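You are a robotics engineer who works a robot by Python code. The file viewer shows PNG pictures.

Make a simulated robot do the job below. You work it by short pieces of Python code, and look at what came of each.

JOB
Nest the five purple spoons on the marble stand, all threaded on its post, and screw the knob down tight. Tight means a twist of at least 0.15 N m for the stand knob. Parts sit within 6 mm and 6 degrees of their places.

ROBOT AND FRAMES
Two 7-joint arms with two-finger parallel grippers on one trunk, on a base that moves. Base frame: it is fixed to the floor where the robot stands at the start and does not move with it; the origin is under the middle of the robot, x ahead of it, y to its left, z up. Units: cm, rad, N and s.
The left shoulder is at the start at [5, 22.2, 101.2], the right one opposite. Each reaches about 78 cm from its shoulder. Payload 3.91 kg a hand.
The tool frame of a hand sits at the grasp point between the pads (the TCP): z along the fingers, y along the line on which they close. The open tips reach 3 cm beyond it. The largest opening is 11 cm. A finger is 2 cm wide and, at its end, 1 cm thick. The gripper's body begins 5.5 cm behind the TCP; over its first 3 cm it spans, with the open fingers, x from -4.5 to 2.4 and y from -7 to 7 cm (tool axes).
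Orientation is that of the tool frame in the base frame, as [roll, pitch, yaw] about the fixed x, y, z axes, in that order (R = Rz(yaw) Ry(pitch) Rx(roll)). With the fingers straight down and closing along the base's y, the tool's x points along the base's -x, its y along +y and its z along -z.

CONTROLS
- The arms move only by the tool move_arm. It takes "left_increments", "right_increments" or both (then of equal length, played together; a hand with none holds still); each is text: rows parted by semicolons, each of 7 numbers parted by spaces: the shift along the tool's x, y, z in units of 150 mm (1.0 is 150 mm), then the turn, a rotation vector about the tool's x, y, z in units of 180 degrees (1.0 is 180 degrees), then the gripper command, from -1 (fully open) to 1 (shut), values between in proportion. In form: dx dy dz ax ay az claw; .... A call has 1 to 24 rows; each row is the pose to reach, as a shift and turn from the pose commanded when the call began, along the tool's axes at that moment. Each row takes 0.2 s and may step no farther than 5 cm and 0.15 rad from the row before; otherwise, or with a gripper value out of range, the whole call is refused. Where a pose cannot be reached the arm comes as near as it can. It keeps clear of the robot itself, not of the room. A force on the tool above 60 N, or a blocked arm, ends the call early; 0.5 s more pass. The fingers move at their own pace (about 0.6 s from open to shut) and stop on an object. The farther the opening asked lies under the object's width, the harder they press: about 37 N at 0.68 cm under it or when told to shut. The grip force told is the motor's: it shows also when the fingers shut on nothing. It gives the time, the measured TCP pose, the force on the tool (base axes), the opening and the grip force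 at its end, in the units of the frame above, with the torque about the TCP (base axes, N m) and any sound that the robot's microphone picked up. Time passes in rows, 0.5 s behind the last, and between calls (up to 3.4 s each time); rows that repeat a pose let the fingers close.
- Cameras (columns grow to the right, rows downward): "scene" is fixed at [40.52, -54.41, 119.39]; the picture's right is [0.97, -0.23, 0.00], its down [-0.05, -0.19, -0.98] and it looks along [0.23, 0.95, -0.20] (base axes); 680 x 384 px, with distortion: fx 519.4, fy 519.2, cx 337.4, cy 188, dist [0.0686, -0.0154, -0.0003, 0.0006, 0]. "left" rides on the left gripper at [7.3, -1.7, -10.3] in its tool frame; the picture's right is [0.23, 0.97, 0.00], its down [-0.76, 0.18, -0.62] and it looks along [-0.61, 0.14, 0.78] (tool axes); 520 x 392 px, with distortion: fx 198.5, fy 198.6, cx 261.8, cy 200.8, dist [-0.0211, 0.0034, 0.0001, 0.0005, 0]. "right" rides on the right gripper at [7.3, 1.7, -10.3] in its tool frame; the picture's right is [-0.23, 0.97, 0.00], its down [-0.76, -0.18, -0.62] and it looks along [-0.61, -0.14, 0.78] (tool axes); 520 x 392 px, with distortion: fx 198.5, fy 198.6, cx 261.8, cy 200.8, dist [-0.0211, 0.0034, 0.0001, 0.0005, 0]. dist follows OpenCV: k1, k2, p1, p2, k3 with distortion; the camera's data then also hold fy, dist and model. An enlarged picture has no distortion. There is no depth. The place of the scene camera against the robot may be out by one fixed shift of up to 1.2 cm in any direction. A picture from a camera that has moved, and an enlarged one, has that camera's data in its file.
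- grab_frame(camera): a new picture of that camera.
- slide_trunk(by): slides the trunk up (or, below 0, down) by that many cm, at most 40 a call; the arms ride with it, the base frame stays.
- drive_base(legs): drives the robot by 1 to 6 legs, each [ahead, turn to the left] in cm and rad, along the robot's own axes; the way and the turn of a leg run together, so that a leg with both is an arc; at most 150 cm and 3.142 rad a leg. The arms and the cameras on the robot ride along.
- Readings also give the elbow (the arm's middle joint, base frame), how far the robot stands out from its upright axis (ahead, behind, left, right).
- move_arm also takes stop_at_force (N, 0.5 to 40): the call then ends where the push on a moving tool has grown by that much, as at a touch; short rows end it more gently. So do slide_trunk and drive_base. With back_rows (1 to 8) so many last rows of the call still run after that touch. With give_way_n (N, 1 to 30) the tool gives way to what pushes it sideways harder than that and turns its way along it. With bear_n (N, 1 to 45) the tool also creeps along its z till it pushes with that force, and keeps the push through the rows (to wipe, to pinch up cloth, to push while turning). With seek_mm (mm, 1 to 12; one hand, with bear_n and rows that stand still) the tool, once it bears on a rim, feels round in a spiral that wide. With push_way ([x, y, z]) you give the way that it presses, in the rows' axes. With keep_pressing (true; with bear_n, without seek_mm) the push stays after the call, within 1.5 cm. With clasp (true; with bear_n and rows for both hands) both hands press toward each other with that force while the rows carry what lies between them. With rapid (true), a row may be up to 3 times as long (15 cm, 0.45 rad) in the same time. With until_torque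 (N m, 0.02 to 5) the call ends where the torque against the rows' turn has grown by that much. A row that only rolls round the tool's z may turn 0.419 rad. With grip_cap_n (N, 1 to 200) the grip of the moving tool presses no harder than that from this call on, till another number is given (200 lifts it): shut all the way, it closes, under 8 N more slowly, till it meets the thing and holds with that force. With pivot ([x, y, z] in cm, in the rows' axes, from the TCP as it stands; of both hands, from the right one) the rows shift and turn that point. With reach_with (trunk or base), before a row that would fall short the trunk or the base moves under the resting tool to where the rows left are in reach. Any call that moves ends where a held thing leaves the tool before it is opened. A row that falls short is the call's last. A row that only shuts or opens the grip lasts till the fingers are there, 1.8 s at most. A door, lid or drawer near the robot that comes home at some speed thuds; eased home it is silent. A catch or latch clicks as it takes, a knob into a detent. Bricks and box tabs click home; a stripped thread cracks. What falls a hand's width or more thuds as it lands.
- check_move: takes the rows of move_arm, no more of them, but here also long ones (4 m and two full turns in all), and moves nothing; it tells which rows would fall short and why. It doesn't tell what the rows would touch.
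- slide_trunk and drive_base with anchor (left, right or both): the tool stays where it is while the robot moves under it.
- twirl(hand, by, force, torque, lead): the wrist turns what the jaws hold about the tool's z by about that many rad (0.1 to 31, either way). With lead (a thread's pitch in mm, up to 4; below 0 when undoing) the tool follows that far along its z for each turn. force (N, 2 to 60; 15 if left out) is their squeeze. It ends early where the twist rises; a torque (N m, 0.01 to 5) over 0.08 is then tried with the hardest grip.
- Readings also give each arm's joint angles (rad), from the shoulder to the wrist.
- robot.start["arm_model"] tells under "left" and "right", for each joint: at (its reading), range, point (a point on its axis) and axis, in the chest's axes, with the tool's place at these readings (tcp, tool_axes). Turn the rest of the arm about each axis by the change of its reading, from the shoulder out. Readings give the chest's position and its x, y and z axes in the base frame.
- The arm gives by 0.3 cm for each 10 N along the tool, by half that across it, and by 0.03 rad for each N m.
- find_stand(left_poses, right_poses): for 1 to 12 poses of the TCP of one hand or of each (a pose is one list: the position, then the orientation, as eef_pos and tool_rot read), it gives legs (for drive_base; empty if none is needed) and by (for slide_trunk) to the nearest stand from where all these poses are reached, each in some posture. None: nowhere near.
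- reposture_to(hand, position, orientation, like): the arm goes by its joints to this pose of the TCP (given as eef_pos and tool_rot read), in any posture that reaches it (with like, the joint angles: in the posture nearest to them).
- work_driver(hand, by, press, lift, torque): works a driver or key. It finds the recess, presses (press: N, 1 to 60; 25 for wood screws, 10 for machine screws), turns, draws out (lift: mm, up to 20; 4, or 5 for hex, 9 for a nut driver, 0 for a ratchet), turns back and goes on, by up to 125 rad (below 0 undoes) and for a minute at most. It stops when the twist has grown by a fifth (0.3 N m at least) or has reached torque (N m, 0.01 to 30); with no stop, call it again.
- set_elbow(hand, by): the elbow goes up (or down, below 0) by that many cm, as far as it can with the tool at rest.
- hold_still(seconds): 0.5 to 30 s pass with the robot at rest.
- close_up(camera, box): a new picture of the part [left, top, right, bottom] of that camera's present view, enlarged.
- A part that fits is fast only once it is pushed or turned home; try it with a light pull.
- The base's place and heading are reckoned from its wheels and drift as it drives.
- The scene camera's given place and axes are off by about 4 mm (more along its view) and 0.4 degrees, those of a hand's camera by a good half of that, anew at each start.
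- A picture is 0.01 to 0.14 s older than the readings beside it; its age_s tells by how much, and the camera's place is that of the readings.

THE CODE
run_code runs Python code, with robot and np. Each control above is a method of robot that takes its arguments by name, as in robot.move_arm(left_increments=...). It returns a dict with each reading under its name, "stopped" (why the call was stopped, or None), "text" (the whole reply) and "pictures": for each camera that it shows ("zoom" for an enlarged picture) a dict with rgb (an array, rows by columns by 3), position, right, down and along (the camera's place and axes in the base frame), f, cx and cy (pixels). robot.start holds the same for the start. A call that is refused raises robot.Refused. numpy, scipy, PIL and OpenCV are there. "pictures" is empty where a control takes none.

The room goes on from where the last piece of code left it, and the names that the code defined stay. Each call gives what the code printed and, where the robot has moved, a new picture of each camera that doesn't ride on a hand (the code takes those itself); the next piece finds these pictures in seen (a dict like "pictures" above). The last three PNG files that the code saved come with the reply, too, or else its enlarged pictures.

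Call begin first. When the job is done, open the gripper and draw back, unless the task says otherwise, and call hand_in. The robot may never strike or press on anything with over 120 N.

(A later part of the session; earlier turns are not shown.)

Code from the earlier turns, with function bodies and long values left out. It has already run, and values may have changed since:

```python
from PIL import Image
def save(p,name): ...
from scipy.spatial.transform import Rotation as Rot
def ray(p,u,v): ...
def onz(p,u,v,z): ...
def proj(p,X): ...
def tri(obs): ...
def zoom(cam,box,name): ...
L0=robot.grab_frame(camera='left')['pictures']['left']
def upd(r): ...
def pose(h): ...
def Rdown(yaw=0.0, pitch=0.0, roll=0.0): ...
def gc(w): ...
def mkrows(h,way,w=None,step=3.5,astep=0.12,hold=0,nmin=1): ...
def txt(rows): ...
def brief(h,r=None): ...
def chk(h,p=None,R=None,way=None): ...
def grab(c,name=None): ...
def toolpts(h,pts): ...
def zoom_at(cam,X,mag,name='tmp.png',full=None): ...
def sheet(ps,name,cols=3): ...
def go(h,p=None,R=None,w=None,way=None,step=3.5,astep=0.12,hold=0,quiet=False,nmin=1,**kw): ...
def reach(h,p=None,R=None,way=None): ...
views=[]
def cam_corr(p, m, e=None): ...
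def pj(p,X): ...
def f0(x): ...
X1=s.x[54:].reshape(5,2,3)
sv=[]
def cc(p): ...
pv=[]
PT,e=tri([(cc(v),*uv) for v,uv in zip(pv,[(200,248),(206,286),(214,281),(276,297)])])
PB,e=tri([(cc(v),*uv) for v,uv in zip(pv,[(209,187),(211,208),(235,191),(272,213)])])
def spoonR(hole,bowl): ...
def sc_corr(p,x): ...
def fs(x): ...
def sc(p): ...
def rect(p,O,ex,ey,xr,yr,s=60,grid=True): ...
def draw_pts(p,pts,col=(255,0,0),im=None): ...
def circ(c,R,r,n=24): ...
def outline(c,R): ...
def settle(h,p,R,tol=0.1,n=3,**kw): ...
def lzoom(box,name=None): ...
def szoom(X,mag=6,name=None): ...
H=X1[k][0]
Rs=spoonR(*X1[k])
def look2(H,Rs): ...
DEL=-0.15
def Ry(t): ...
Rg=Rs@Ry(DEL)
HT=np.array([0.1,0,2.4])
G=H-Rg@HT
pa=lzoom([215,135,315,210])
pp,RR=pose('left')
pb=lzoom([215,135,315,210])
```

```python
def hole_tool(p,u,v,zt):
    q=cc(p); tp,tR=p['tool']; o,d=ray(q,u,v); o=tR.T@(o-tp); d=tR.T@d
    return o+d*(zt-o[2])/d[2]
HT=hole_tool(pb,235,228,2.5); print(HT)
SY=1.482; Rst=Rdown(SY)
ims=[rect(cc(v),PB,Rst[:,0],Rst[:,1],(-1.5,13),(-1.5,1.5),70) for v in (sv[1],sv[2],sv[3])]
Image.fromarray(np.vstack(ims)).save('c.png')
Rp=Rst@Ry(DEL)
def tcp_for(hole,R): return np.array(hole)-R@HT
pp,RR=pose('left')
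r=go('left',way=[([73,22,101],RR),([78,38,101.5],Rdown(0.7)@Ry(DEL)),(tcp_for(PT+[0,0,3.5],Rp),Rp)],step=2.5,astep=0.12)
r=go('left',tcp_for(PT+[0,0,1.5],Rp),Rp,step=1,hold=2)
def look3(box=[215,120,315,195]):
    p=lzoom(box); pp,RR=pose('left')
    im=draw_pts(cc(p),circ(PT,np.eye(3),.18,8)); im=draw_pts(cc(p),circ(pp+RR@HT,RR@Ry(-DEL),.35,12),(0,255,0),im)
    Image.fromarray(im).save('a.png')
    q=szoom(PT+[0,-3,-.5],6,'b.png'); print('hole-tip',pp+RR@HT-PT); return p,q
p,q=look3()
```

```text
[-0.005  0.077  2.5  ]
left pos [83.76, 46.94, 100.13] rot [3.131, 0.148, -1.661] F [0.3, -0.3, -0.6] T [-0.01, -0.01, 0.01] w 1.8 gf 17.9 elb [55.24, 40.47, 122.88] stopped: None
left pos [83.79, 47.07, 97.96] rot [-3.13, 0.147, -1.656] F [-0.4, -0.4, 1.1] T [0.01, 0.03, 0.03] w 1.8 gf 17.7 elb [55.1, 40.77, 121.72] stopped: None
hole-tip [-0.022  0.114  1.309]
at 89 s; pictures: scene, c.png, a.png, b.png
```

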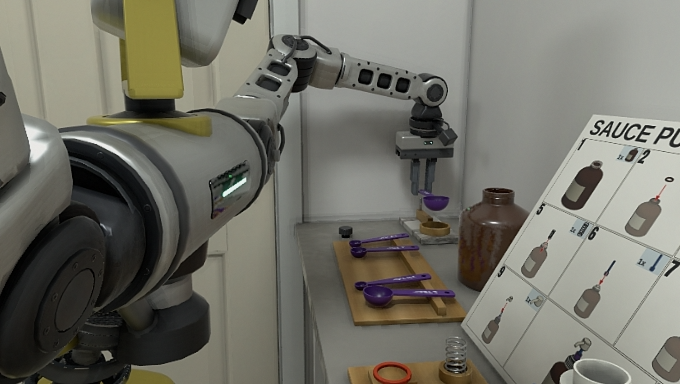

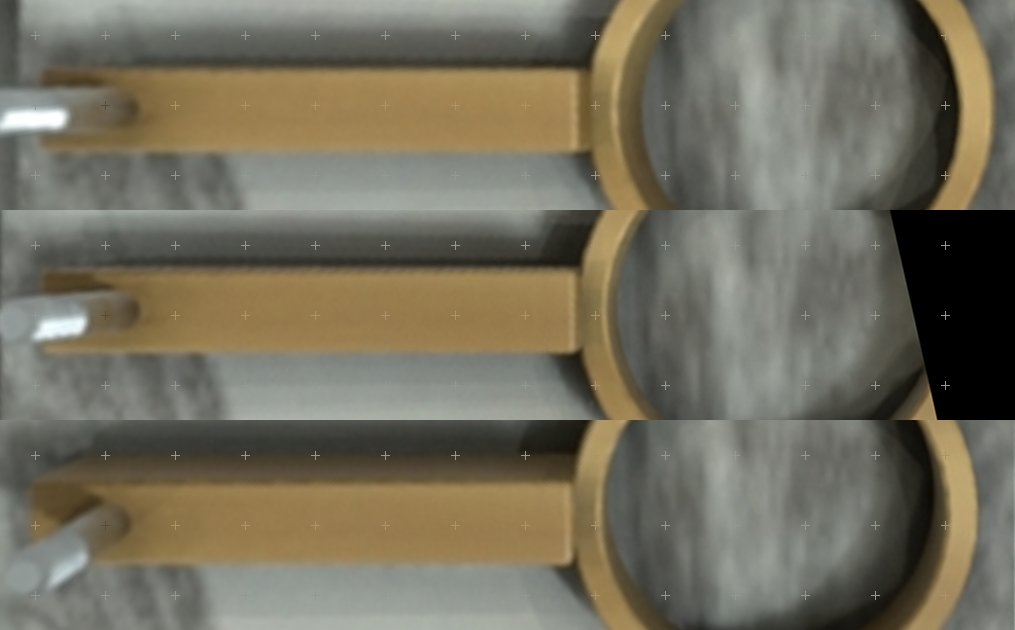

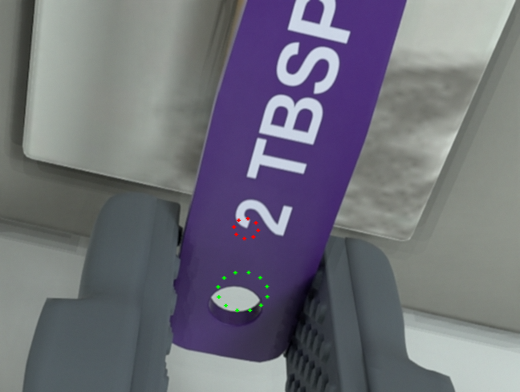

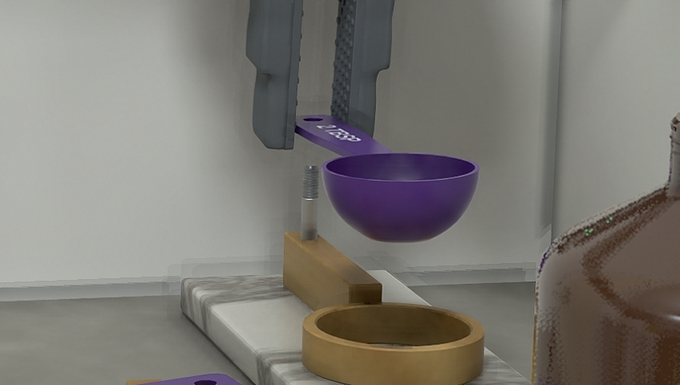

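```python
r=upd(robot.hold_still(seconds=0.6)); g=grab('left'); tp,tR=pose('left'); brief('left')
CN=tR.T@(np.array(g['position'])-tp); RN=tR.T@np.array([g['right'],g['down'],g['along']]).T
print(CN,RN)
tp0=np.array(robot.start['left_eef_pos']); tR0=Rot.from_euler('xyz',robot.start['left_tool_rot']).as_matrix()
print(tR0.T@(L0['position']-tp0), tR0.T@np.array([L0['right'],L0['down'],L0['along']]).T)
print(g['position'],p['position'],g['along'],p['along'])
```

```text
left pos [83.8, 47.07, 97.99] rot [-3.132, 0.147, -1.656] F [-0.5, -0.1, 0.0] T [0.01, -0.01, -0.01] w 1.8 gf 17.5 elb [55.07, 40.77, 122.11] stopped: None
[  7.282  -1.677 -10.322] [[ 0.226 -0.762 -0.607]
 [ 0.974  0.178  0.139]
 [ 0.002 -0.623  0.782]]
[  7.299  -1.69  -10.231] [[ 0.228 -0.761 -0.607]
 [ 0.974  0.178  0.142]
 [ 0.    -0.623  0.782]]
[ 84.63  38.25 107.15] [ 84.63  38.24 107.12] [-0.07   0.724 -0.686] [-0.07   0.724 -0.686]
at 89 s; pictures: scene
```

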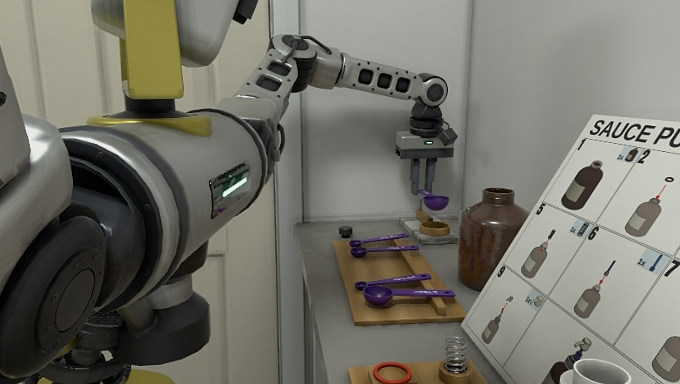

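```python
allv=views+sv+pv
cs=np.array([v['tool'][1].T@(np.array(v['position'])-v['tool'][0]) for v in allv]); print(cs.mean(0),cs.std(0))
rs=Rot.from_matrix([v['tool'][1].T@np.array([v['right'],v['down'],v['along']]).T for v in allv]); RN=rs.mean().as_matrix(); print(RN,(rs*rs.mean().inv()).as_rotvec().std(0)*1000)
CN=np.array([7.3,-1.7,-10.3])*0.5+cs.mean(0)*0.5
def tool_of(p):
    C=np.array([p['right'],p['down'],p['along']]).T; R=Rot.from_matrix(C@RN.T).as_matrix(); return np.array(p['position'])-R@CN,R
def lzoom(box,name=None):
    p=robot.close_up(camera='left',box=box)['pictures']['zoom']; p['tool']=tool_of(p)
    if name: save(p,name)
    return p
for v in(pa,pb): v['tool']=tool_of(v)
print('hole in tool by world estimate',pa['tool'][1].T@(H-pa['tool'][0]))
HT=hole_tool(pb,235,228,2.5); print(HT)
def look3(box=[215,120,315,195],mag=6):
    p=lzoom(box); pp,RR=p['tool']
    im=draw_pts(cc(p),circ(PT,np.eye(3),.18,8)); im=draw_pts(cc(p),outline(pp+RR@HT,RR@Ry(-DEL)),(0,255,0),im)
    Image.fromarray(im).save('a.png')
    q=szoom(PT+[0,-3,-.5],mag,'b.png'); print('hole-tip',pp+RR@HT-PT,'rot err',Rot.from_matrix(RR@Rp.T).as_rotvec()); return p,q
p,q=look3()
print(pj(sc(q),[PT,p['tool'][0]+p['tool'][1]@HT]))
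```

```text
[  7.302  -1.655 -10.278] [0.082 0.107 0.096]
[[ 0.227 -0.761 -0.607]
 [ 0.974  0.178  0.141]
 [ 0.    -0.623  0.782]] [0.818 1.83  1.256]
hole in tool by world estimate [0.162 0.077 2.414]
[-0.225  0.063  2.5  ]
hole-tip [0.047 0.345 1.406] rot err [-0.004 -0.011  0.001]
[[309.381 160.255]
 [307.87  120.542]]
at 89 s; pictures: a.png, b.png
```

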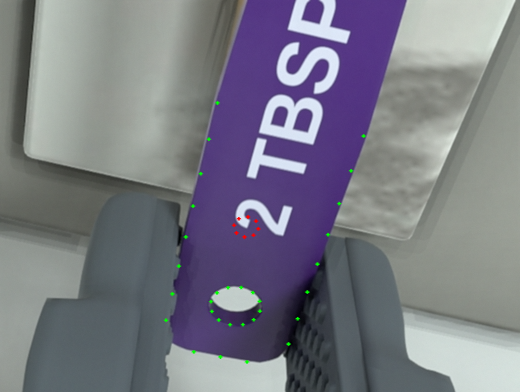

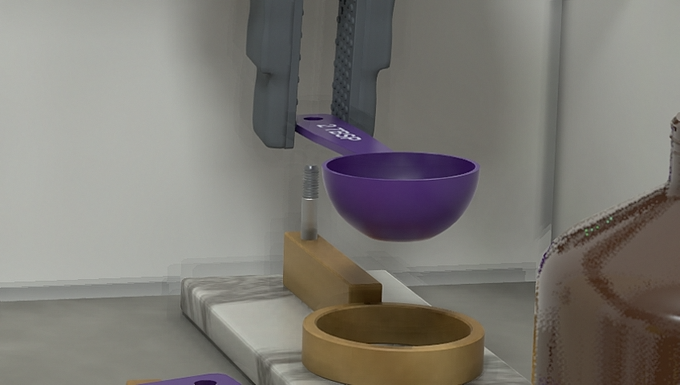

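```python
A,e=tri([(cc(pv[0]),264,332),(cc(pv[1]),384,340),(cc(pv[2]),424,270),(cc(sv[2]),277,345),(cc(sv[1]),285,311),(cc(sv[0]),369,233)]); print(A,e)
B=onz(cc(pv[3]),228,354,A[2]); print(B,onz(cc(sv[3]),98,238,A[2]), (A+B)/2-PB)
dA=onz(cc(p),410,240,A[2])-A; dB=onz(cc(p),25,157,A[2])-B; print('apparent shift',dA,dB)
def nudge(d,rv=None,**kw):
    # shift in base axes (cm), turn in base axes about the hole
    pp,RR=pose('left'); Rn=RR if rv is None else Rot.from_rotvec(rv).as_matrix()@RR
    return go('left',pp+RR@HT+np.array(d,float)-Rn@HT,Rn,**kw)
```

```text
[80.05  50.454 89.282] [0.08, 0.13, 0.04, 0.21, 0.16, 0.14]
[87.923 49.978 89.282] [87.974 49.748 89.282] [ 0.181  2.904 -2.288]
apparent shift [0.047 0.162 0.   ] [ 0.037 -0.02   0.   ]
at 89 s; pictures: none, as the robot has not moved
```

```python
r=nudge([-0.08,-0.27,-0.9],[0.004,0.008,0],step=0.4,hold=2,stop_at_force=3)
p,q=look3([222,135,309,200])
```

```text
left pos [83.81, 46.83, 97.17] rot [-3.138, 0.148, -1.659] F [-0.3, 0.3, 0.1] T [-0.01, 0.0, 0.0] w 1.8 gf 17.7 elb [55.6, 40.77, 121.45] stopped: None
hole-tip [0.132 0.037 0.441] rot err [-0.003 -0.003  0.001]
at 90 s; pictures: scene, a.png, b.png
```

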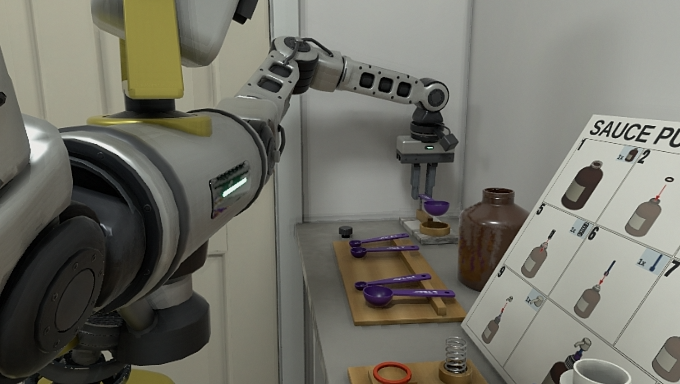

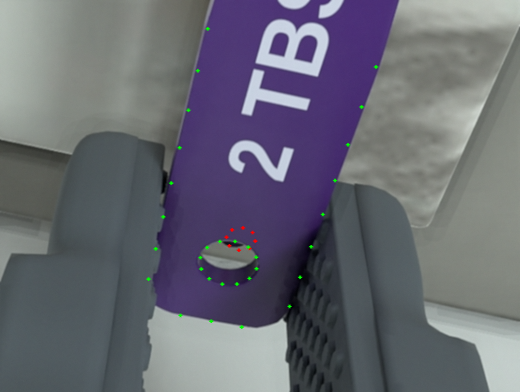

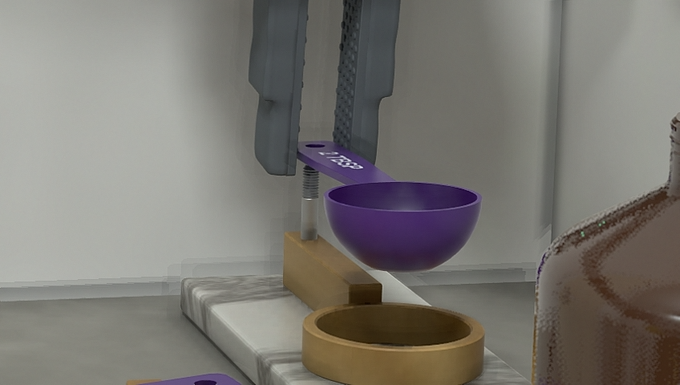

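```python
r=nudge([-0.09,0,0],hold=2,quiet=True)
r=nudge([0,0,-1.2],step=0.2,hold=2,stop_at_force=3)
p,q=look3([222,135,309,200])
```

```text
left pos [83.71, 46.83, 96.67] rot [-3.138, 0.148, -1.659] F [-0.9, -0.5, -0.2] T [0.02, 0.01, 0.02] w 1.8 gf 17.6 elb [55.33, 40.86, 121.53] stopped: stopped in row 5 (left hand): the force on the tool changed by as much as was asked; the commanded pose now lies on the row's line, as far along as the tool got
  >> ["stopped in row 5 (left hand): the force on the tool changed by as much as was asked; the commanded pose now lies on the row's line, as far along as the tool got"]
hole-tip [ 0.011  0.187 -0.065] rot err [-0.    -0.003 -0.001]
at 93 s; pictures: scene, a.png, b.png
```

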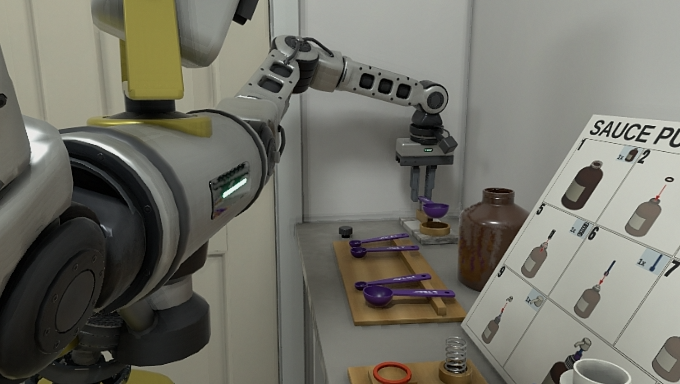

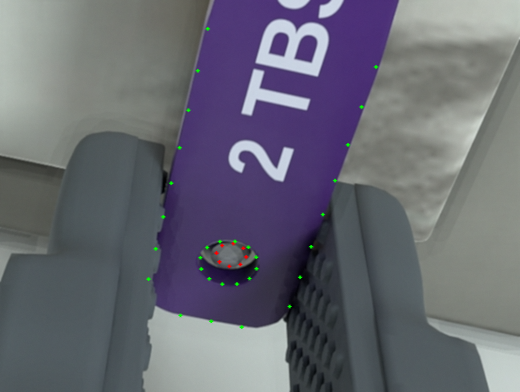

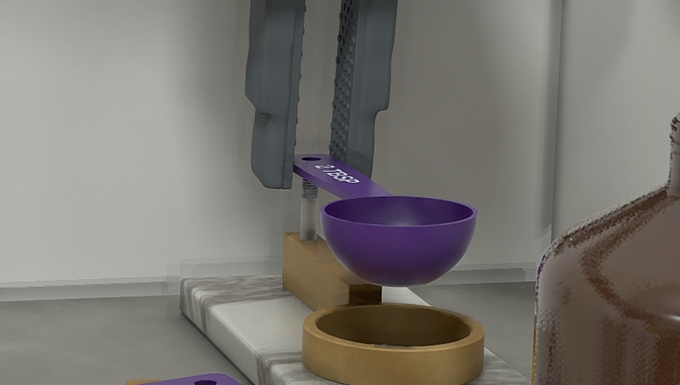

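```python
r=nudge([0,0.1,0.05],hold=2,quiet=True)
p1=lzoom([240,160,284,193])
r=nudge([0,0,-0.8],step=0.15,hold=2,stop_at_force=4)
p,q=look3([222,135,309,200]); p2=lzoom([240,160,284,193]); sheet([p1,p2],'c.png',2)
```

```text
left pos [83.68, 46.77, 95.96] rot [-3.14, 0.148, -1.659] F [0.1, 0.1, -0.7] T [0.01, 0.0, 0.03] w 1.8 gf 17.8 elb [55.41, 40.68, 121.38] stopped: None
hole-tip [-0.     0.197 -0.736] rot err [-0.004 -0.003  0.001]
at 95 s; pictures: scene, a.png, b.png, c.png
```

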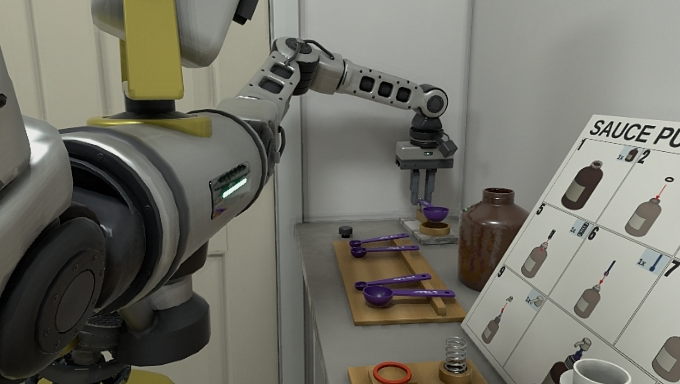

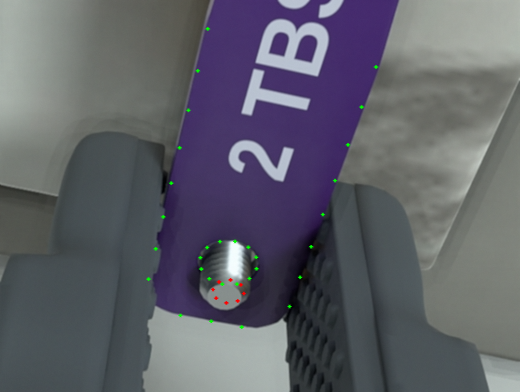

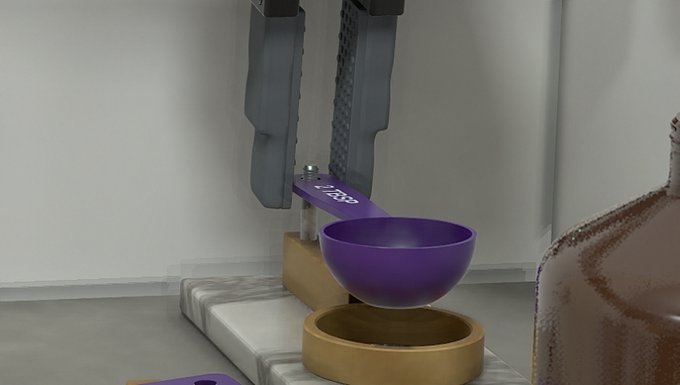

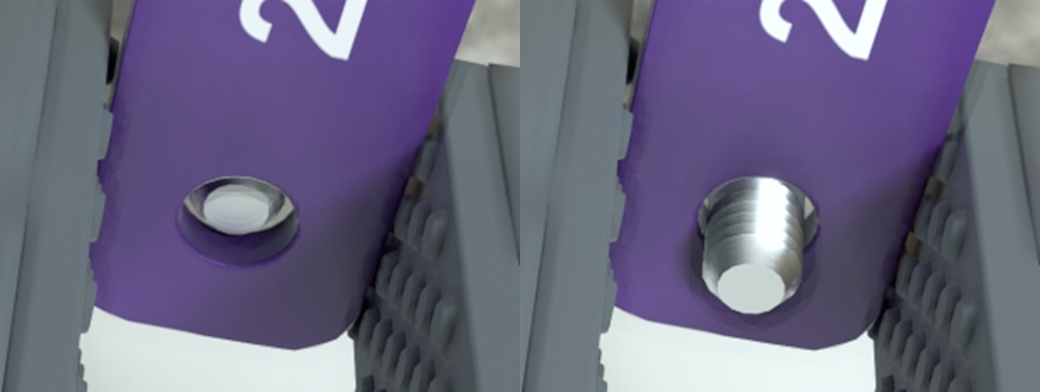

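```python
r=nudge([0,0,-1.4],step=0.2,hold=1,stop_at_force=4)
if not r['stopped']: r=nudge([0,0,-0.7],step=0.08,hold=2,stop_at_force=3)
p,q=look3([222,135,309,200])
```

```text
left pos [83.7, 46.91, 95.54] rot [-3.138, 0.148, -1.659] F [-0.2, 0.3, 0.5] T [0.03, 0.02, 0.02] w 1.8 gf 18.6 elb [55.72, 40.93, 120.99] stopped: stopped in row 6 (left hand): the force on the tool changed by as much as was asked; the commanded pose now lies on the row's line, as far along as the tool got
  >> ["stopped in row 6 (left hand): the force on the tool changed by as much as was asked; the commanded pose now lies on the row's line, as far along as the tool got"]
hole-tip [-0.167  0.158 -1.212] rot err [-0.001 -0.004  0.   ]
at 97 s; pictures: scene, a.png, b.png
```

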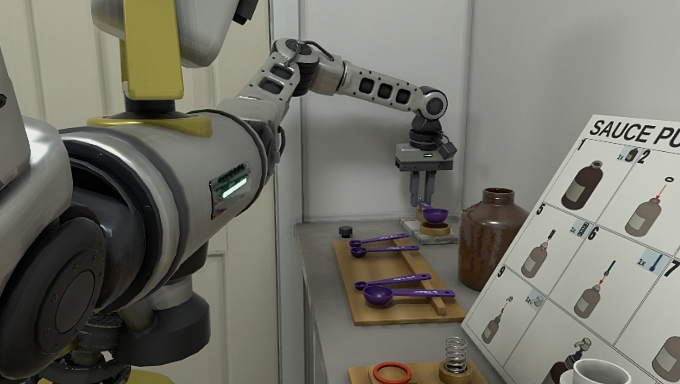

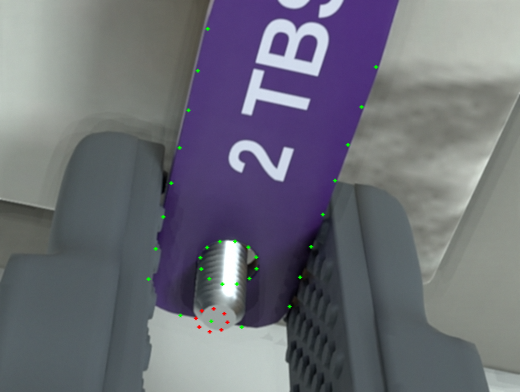

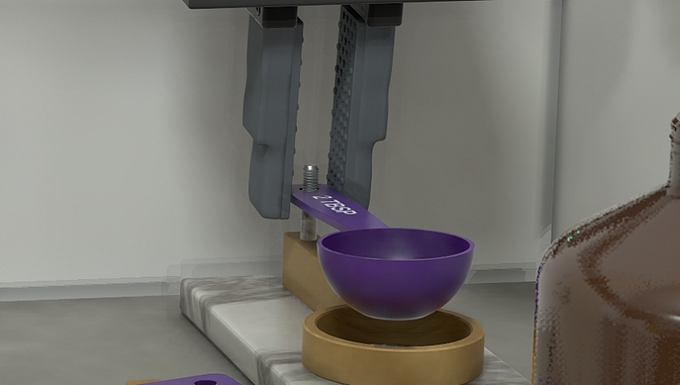

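```python
r=nudge([0.1,0,0],hold=2,quiet=True)
r=nudge([0.03,0,-1.0],step=0.2,hold=1,stop_at_force=4)
p,q=look3([222,135,309,200])
```

```text
left pos [83.8, 46.85, 94.43] rot [-3.14, 0.148, -1.659] F [-0.9, 0.2, -0.2] T [0.01, 0.02, 0.03] w 1.8 gf 17.6 elb [55.64, 41.09, 120.44] stopped: None
hole-tip [-0.024  0.224 -2.23 ] rot err [-0.003 -0.003  0.002]
at 99 s; pictures: scene, a.png, b.png
```

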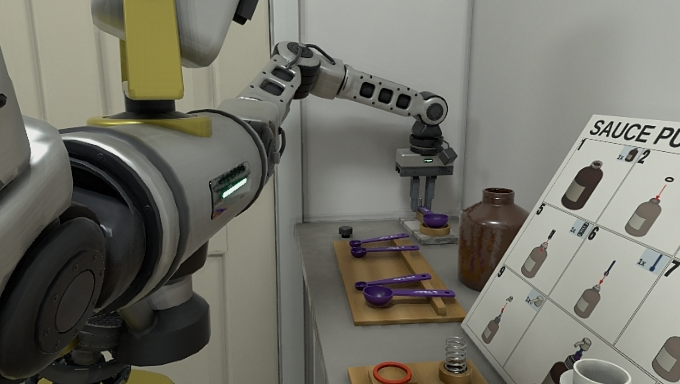

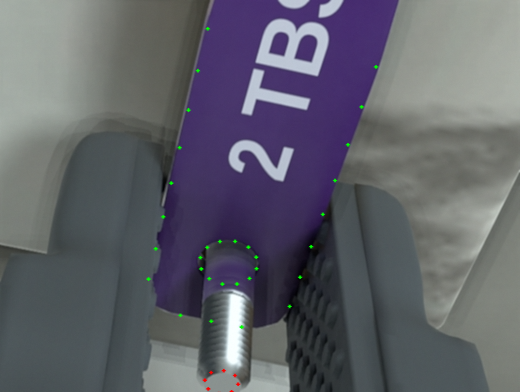

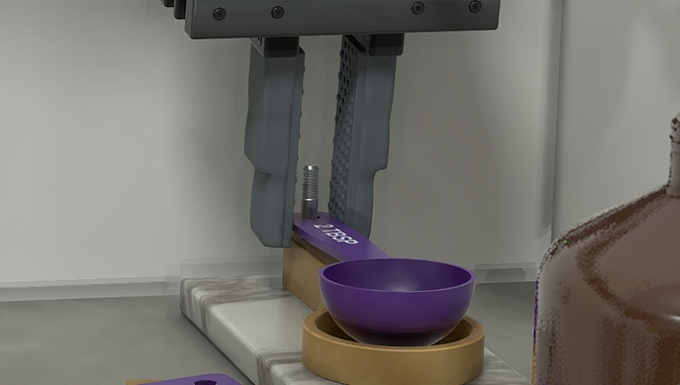

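```python
r=nudge([0,0,-0.7],step=0.08,hold=2,stop_at_force=3)
p,q=look3([222,135,309,200]); q=szoom(PT+[0,-5,-2.5],6,'b.png')
```

```text
left pos [83.87, 46.85, 93.97] rot [-3.138, 0.148, -1.659] F [-0.2, -0.6, 0.2] T [0.0, 0.01, 0.03] w 1.8 gf 18.3 elb [55.89, 41.34, 120.43] stopped: stopped in row 10 (left hand): the force on the tool changed by as much as was asked; the commanded pose now lies on the row's line, as far along as the tool got
  >> ["stopped in row 10 (left hand): the force on the tool changed by as much as was asked; the commanded pose now lies on the row's line, as far along as the tool got"]
hole-tip [-0.033  0.135 -2.674] rot err [-0.001 -0.002  0.   ]
at 102 s; pictures: scene, a.png, b.png
```

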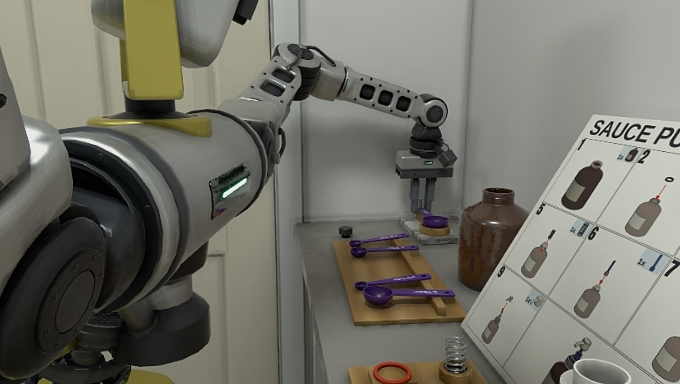

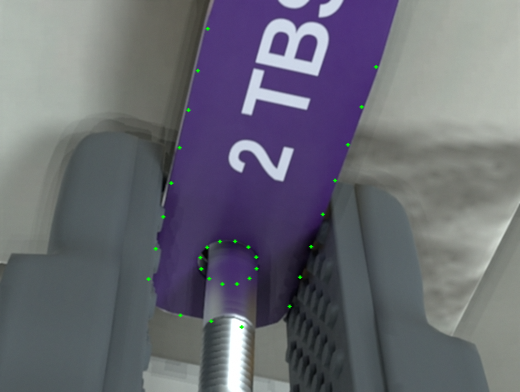

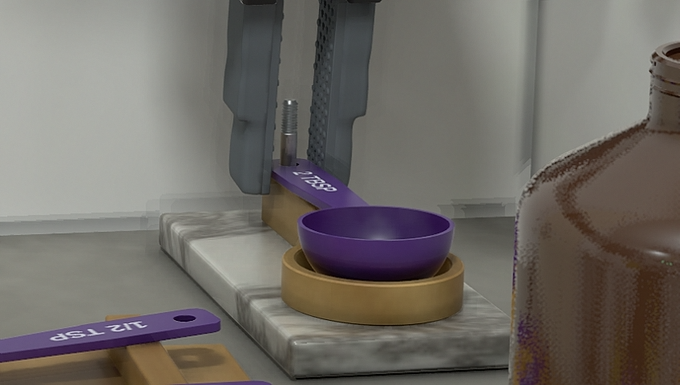

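```python
PLACE0=pose('left')
r=go('left',w=3.2,hold=3)
pp,RR=pose('left')
r=go('left',way=[(pp+[0,0,4],RR),(pp+[0,-4,8],RR)],step=1.5,hold=1)
p=lzoom([150,10,370,176],'a.png'); q=szoom(PT+[0,-5,-2.5],6,'b.png')
```

```text
left pos [83.86, 46.85, 93.97] rot [-3.138, 0.148, -1.659] F [-0.2, -0.4, -0.1] T [-0.01, 0.0, 0.01] w 3.24 gf 0.0 elb [55.89, 41.34, 120.43] stopped: None
left pos [83.65, 42.92, 102.06] rot [-3.138, 0.148, -1.659] F [0.2, -1.2, 0.6] T [0.04, -0.03, -0.01] w 3.24 gf 0.1 elb [54.93, 39.92, 124.05] stopped: None
at 105 s; pictures: scene, a.png, b.png
```

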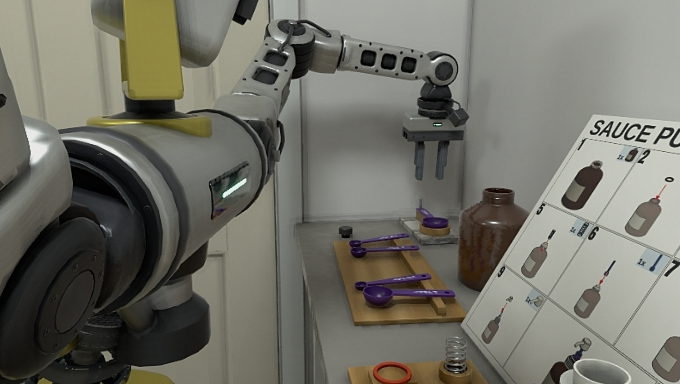

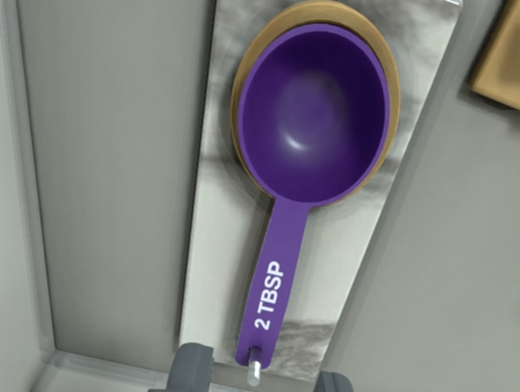

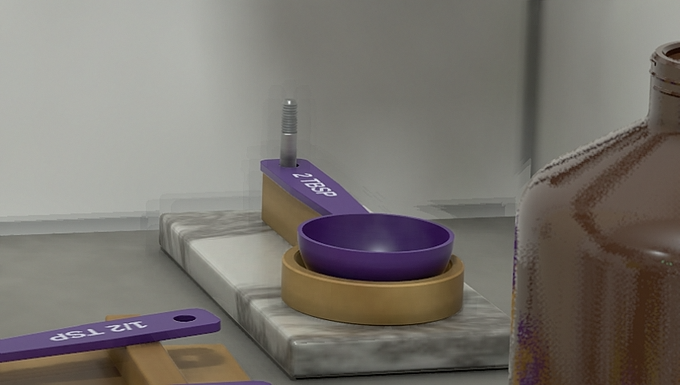

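```python
def prep(k,ht=(0.1,0,2.5),up=2.2,via=None):
    global H,Rs,Rg,G
    H=X1[k][0]; Rs=spoonR(*X1[k]); Rg=Rs@Ry(DEL); G=H-Rg@np.array(ht)
    way=(via or [])+[(G+[0,0,7],Rg)]
    assert reach('left',way=way+[(G,Rg)])
    r=go('left',way=way,w=3.2,step=3,astep=0.13)
    if r['stopped']: return
    r=go('left',G+[0,0,up],Rg,step=1.2,hold=2,stop_at_force=4)
def look2(H,Rs,box=[205,110,325,200]):
    p=lzoom(box); Image.fromarray(draw_pts(cc(p),outline(H,Rs))).save('a.png')
    q=szoom(H+[-2,0,2.5],5,'b.png'); return p,q
prep(1,via=[([74,31,104],Rdown(0.5)@Ry(-.12))])
p,q=look2(H,Rs); grab('left','left.png')
```

```text
left pos [71.55, 7.53, 99.36] rot [-3.139, 0.106, 2.998] F [-0.5, -0.5, 0.5] T [-0.02, -0.02, 0.01] w 3.24 gf 0.0 elb [59.13, 32.83, 128.99] stopped: None
left pos [71.04, 7.53, 94.55] rot [3.14, 0.101, 3.0] F [-0.4, 0.8, 0.8] T [0.02, -0.01, 0.0] w 3.24 gf 0.2 elb [61.64, 32.12, 127.22] stopped: None
at 111 s; pictures: scene, a.png, b.png, left.png
```

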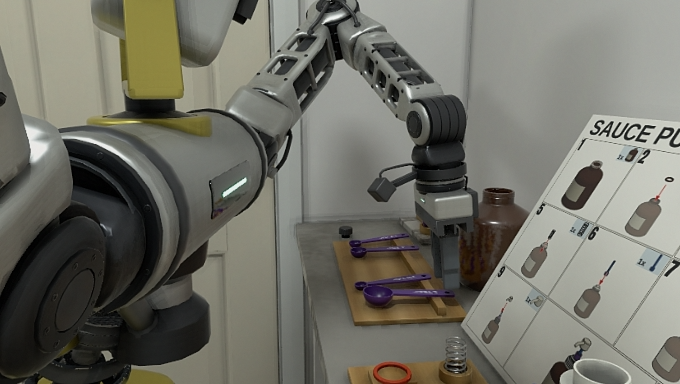

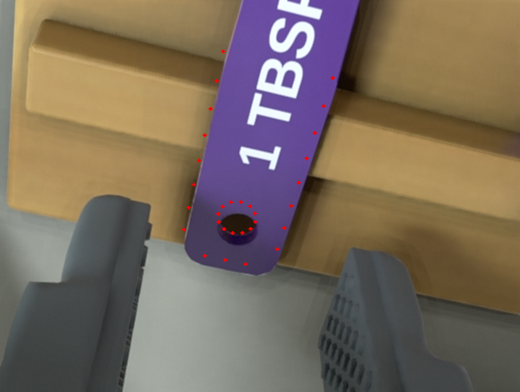

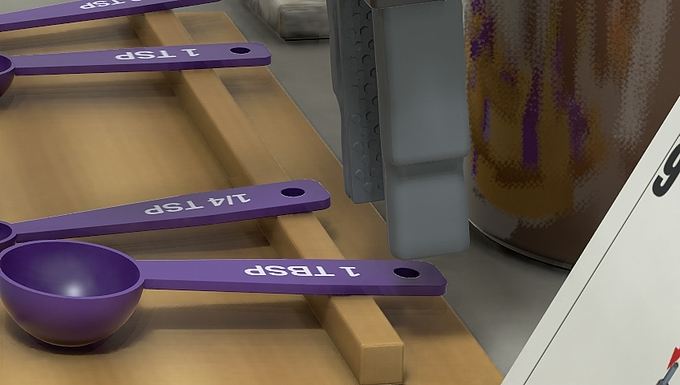

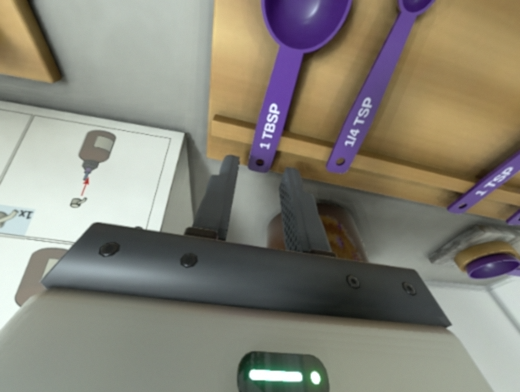

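```python
def descend(p,u,v,ht=(0.0,0.05,2.45),dz=0.):
    global H
    Hn=onz(cc(p),u,v,H[2]+dz); tp,tR=p['tool']; d=Hn-Rg@np.array(ht)-tp; print('move',d)
    pp,RR=pose('left')
    go('left',pp+[d[0],d[1],d[2]+1.2],Rg,step=0.6,quiet=True)
    r=go('left',pp+d,Rg,step=0.3,hold=2,stop_at_force=3)
    H=Hn
    p=lzoom([215,135,315,210]); tp,tR=p['tool']
    im=draw_pts(cc(p),outline(tp+tR@np.array(ht),tR@Ry(-DEL)),(0,255,0)); Image.fromarray(im).save('a.png')
    q=szoom(H+[-2,0,1.5],6,'b.png'); return p
p=descend(p,237,229,dz=0.05)
```

```text
move [ 0.215 -0.104 -2.095]
left pos [71.37, 7.39, 92.39] rot [3.14, 0.111, 2.992] F [0.1, -0.5, -0.7] T [0.0, 0.02, 0.0] w 3.24 gf 0.1 elb [63.28, 31.88, 125.11] stopped: None
at 113 s; pictures: scene, a.png, b.png
```

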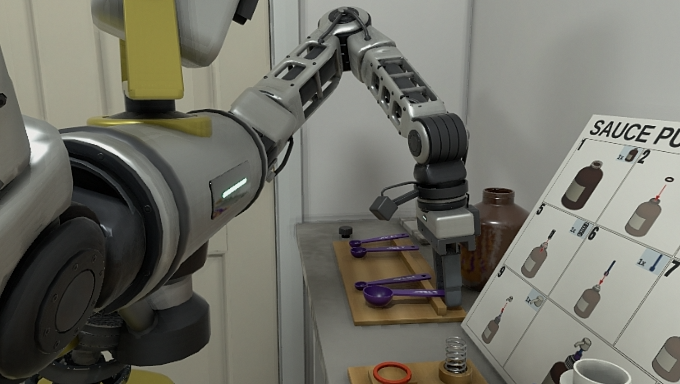

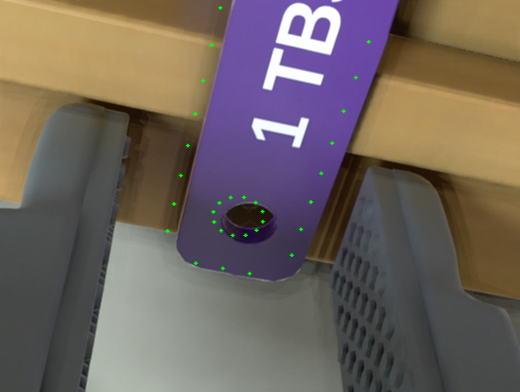

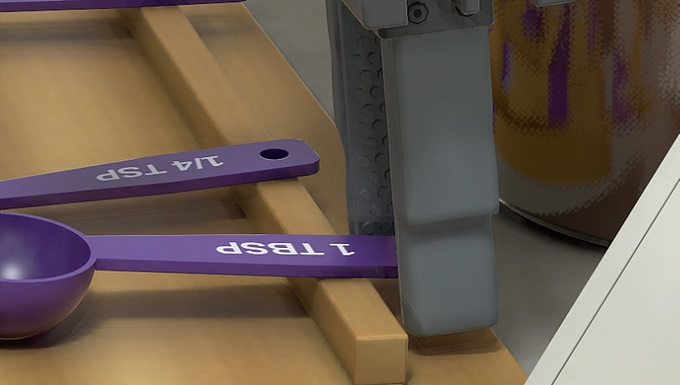

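```python
pp,RR=pose('left')
r=go('left',pp+[0.02,0.18,0.35],Rg,hold=2,quiet=True)
r=go('left',w=0,hold=3,grip_cap_n=20)
q=szoom(H+[-2,0,1.5],6,'b.png')
pa=lzoom([215,135,315,210])
pp,RR=pose('left')
r=go('left',pp+[-0.3,0,3],RR,step=0.8,hold=1)
pb=lzoom([215,135,315,210]); sheet([pa,pb],'a.png',2)
```

```text
left pos [71.23, 7.5, 92.69] rot [3.14, 0.112, 3.002] F [0.1, -0.2, -0.7] T [-0.01, 0.0, -0.01] w 1.84 gf 18.4 elb [62.82, 32.51, 125.39] stopped: None
left pos [71.07, 7.47, 95.87] rot [3.14, 0.112, 3.002] F [0.3, -1.2, -0.7] T [-0.02, -0.03, -0.01] w 1.84 gf 18.4 elb [61.62, 33.16, 126.17] stopped: None
at 117 s; pictures: scene, b.png, a.png
```

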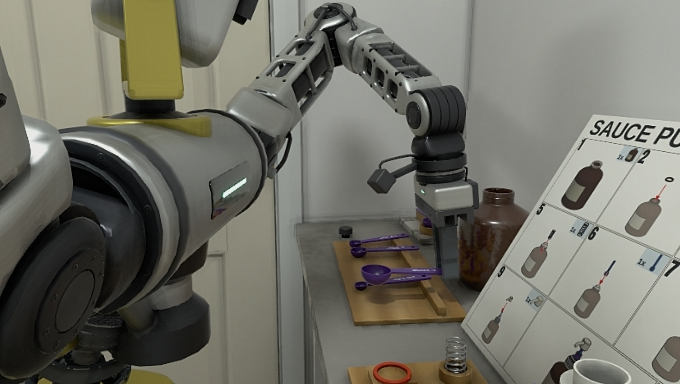

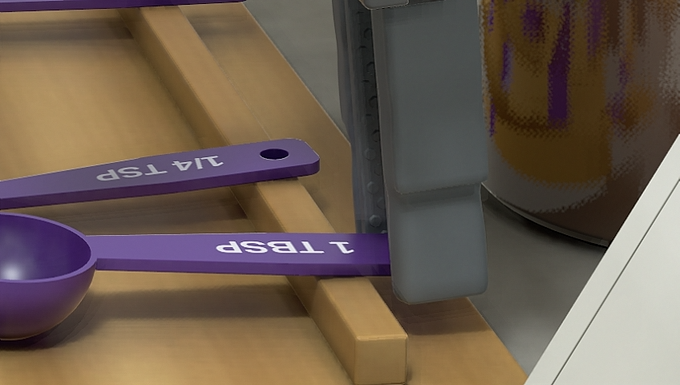

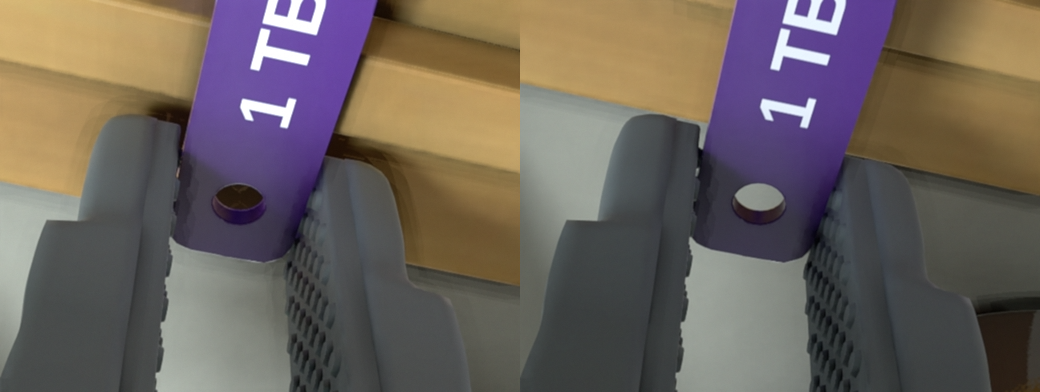

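```python
HT=hole_tool(pb,239,203,2.6); print(HT)
BIAS=np.array([0,0.17,-0.3])
def err_now():
    p=lzoom([222,135,309,200]); tp,tR=p['tool']; return tp+tR@HT-PT-BIAS, Rot.from_matrix(tR@Rp.T).as_rotvec()
def carry(via):
    way=via+[(tcp_for(PT+BIAS+[0,0,4],Rp),Rp)]
    r=go('left',way=way,step=2.8,astep=0.13,quiet=True)
    if r['stopped']: return
    r=go('left',tcp_for(PT+BIAS+[0,0,1.6],Rp),Rp,step=1,hold=2,quiet=True)
    e,rv=err_now(); print('e',e,rv)
    r=nudge([-e[0],-e[1],0.65-e[2]],-rv,step=0.4,hold=2,stop_at_force=3)
def look3(box=[222,135,309,200]):
    p=lzoom(box); pp,RR=p['tool']
    im=draw_pts(cc(p),circ(PT,np.eye(3),.18,8)); im=draw_pts(cc(p),[A],(255,255,0),im); im=draw_pts(cc(p),circ(pp+RR@HT,RR@Ry(-DEL),.35,12),(0,255,0),im)
    Image.fromarray(im).save('a.png')
    q=szoom(PT+[0,-3,-.5],6,'b.png'); print('hole-tip',pp+RR@HT-PT-BIAS,'rot err',Rot.from_matrix(RR@Rp.T).as_rotvec()); return p,q
pp,RR=pose('left')
carry([([70,10,101],RR),([72,26,102],Rdown(0.1)@Ry(DEL)),([78,38,102],Rdown(0.7)@Ry(DEL))])
p,q=look3()
```

```text
[0.122 0.039 2.6  ]
e [ 0.021 -0.118  1.473] [-0.002  0.    -0.004]
left pos [83.81, 47.12, 97.3] rot [3.142, 0.15, -1.655] F [0.4, -0.2, -0.2] T [0.04, 0.01, 0.01] w 1.84 gf 18.5 elb [55.35, 43.68, 109.73] stopped: None
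hole-tip [-0.005  0.078  0.669] rot err [-0.003 -0.001  0.004]
at 124 s; pictures: scene, a.png, b.png
```

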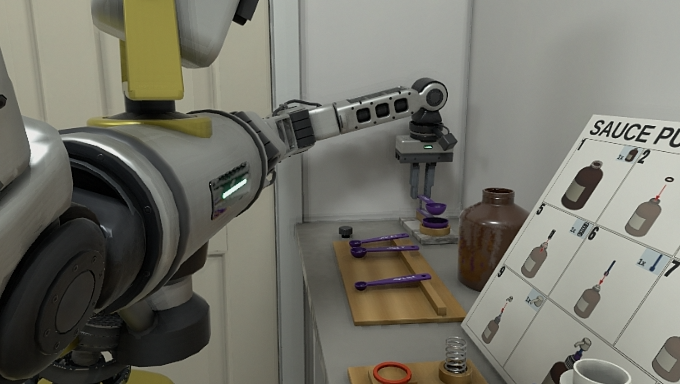

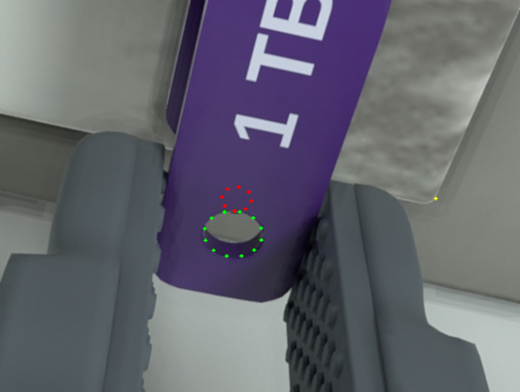

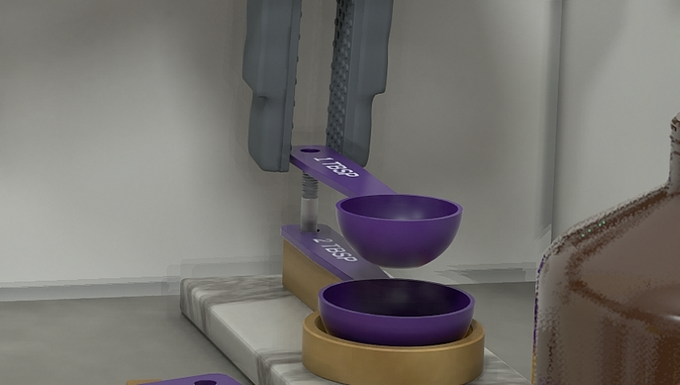

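```python
r=nudge([0.03,-0.04,-0.3],step=0.15,hold=2,stop_at_force=3,quiet=True)
p1=lzoom([240,155,284,188])
if not r['stopped']: r=nudge([0,0,-0.8],step=0.15,hold=2,stop_at_force=4)
p,q=look3(); p2=lzoom([240,155,284,188]); sheet([p1,p2],'c.png',2)
```

```text
left pos [83.82, 47.08, 96.1] rot [-3.14, 0.147, -1.654] F [-0.2, 0.1, -0.9] T [0.01, 0.0, 0.02] w 1.84 gf 18.1 elb [55.27, 43.77, 109.24] stopped: None
hole-tip [ 0.102 -0.028 -0.413] rot err [-0.005 -0.     0.004]
at 127 s; pictures: scene, a.png, b.png, c.png
```

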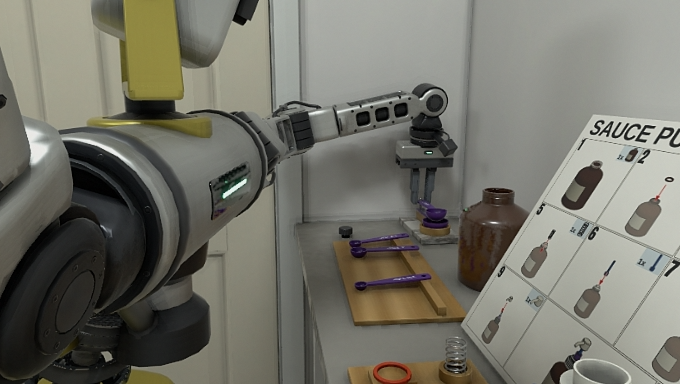

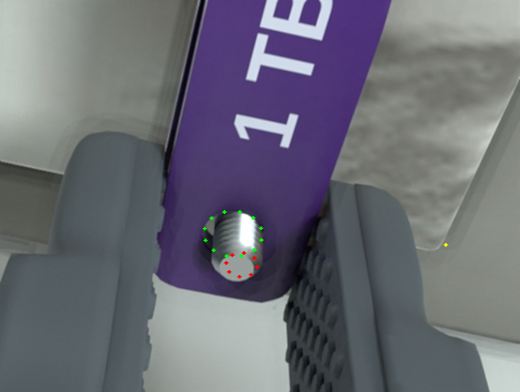

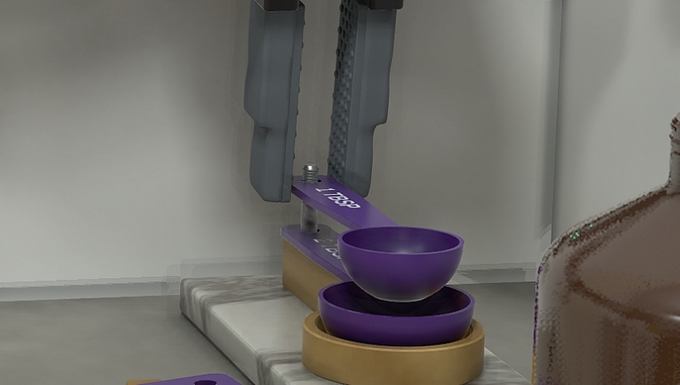

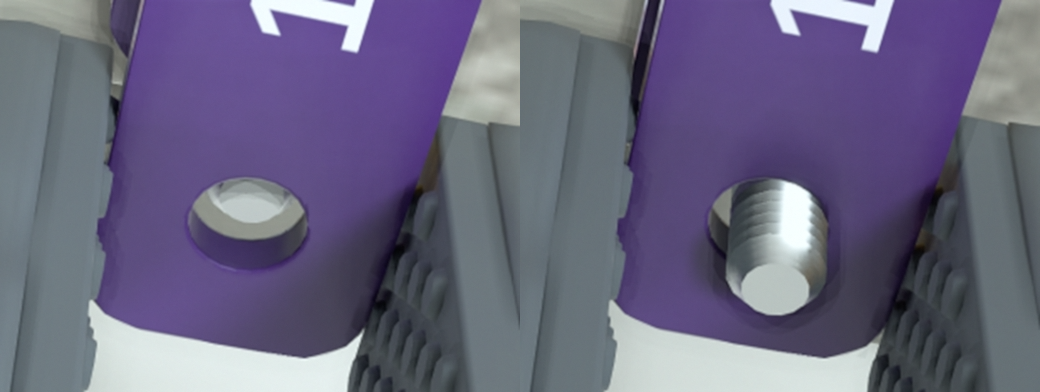

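```python
r=nudge([-0.06,0,-0.9],[0,0,-0.005],step=0.2,hold=1,stop_at_force=4)
if not r['stopped']: r=nudge([0,0,-0.7],step=0.08,hold=2,stop_at_force=3)
p,q=look3()
```

```text
left pos [83.83, 47.21, 95.77] rot [-3.139, 0.145, -1.654] F [-0.1, -1.5, 0.8] T [-0.03, 0.02, 0.0] w 1.84 gf 18.5 elb [54.96, 43.83, 108.98] stopped: stopped in row 4 (left hand): the force on the tool changed by as much as was asked; the commanded pose now lies on the row's line, as far along as the tool got
  >> ["stopped in row 4 (left hand): the force on the tool changed by as much as was asked; the commanded pose now lies on the row's line, as far along as the tool got"]
hole-tip [-0.011  0.078 -0.841] rot err [-0.003 -0.001  0.003]
at 128 s; pictures: scene, a.png, b.png
```

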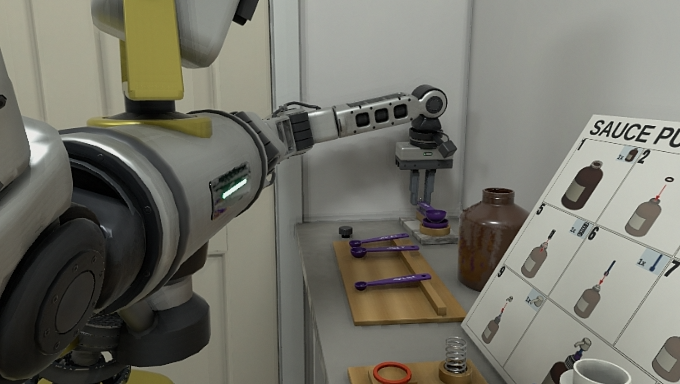

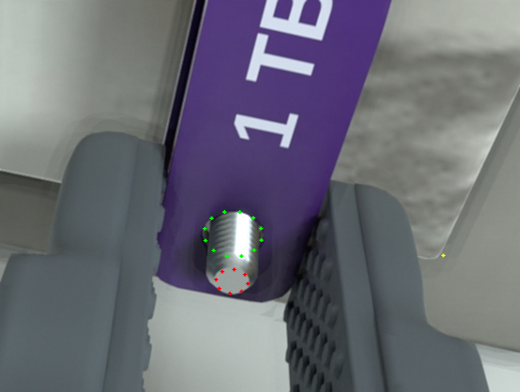

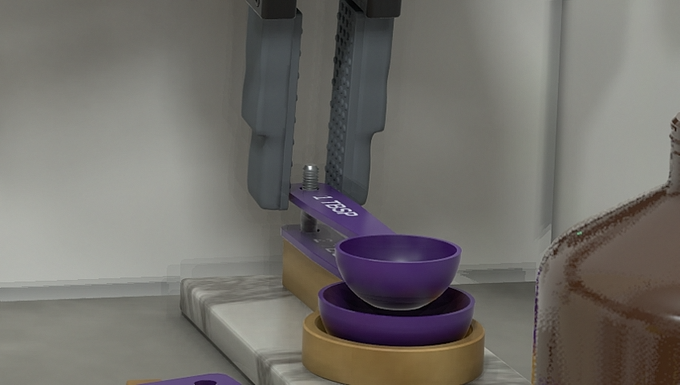

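```python
r=nudge([0,-0.08,0],hold=2,quiet=True)
r=nudge([0,0,-0.6],step=0.15,hold=1,stop_at_force=4)
if not r['stopped']: r=nudge([0,0,-0.6],step=0.08,hold=2,stop_at_force=3)
p,q=look3()
```

```text
left pos [83.83, 47.2, 95.77] rot [-3.139, 0.145, -1.654] F [-0.4, 0.2, 0.5] T [0.01, 0.02, -0.01] w 1.84 gf 18.0 elb [54.96, 43.83, 108.98] stopped: stopped in row 3 (left hand): the force on the tool changed by as much as was asked; the commanded pose now lies on the row's line, as far along as the tool got
  >> ["stopped in row 3 (left hand): the force on the tool changed by as much as was asked; the commanded pose now lies on the row's line, as far along as the tool got"]
hole-tip [-0.011  0.069 -0.841] rot err [-0.003 -0.     0.003]
at 130 s; pictures: scene, a.png, b.png
```

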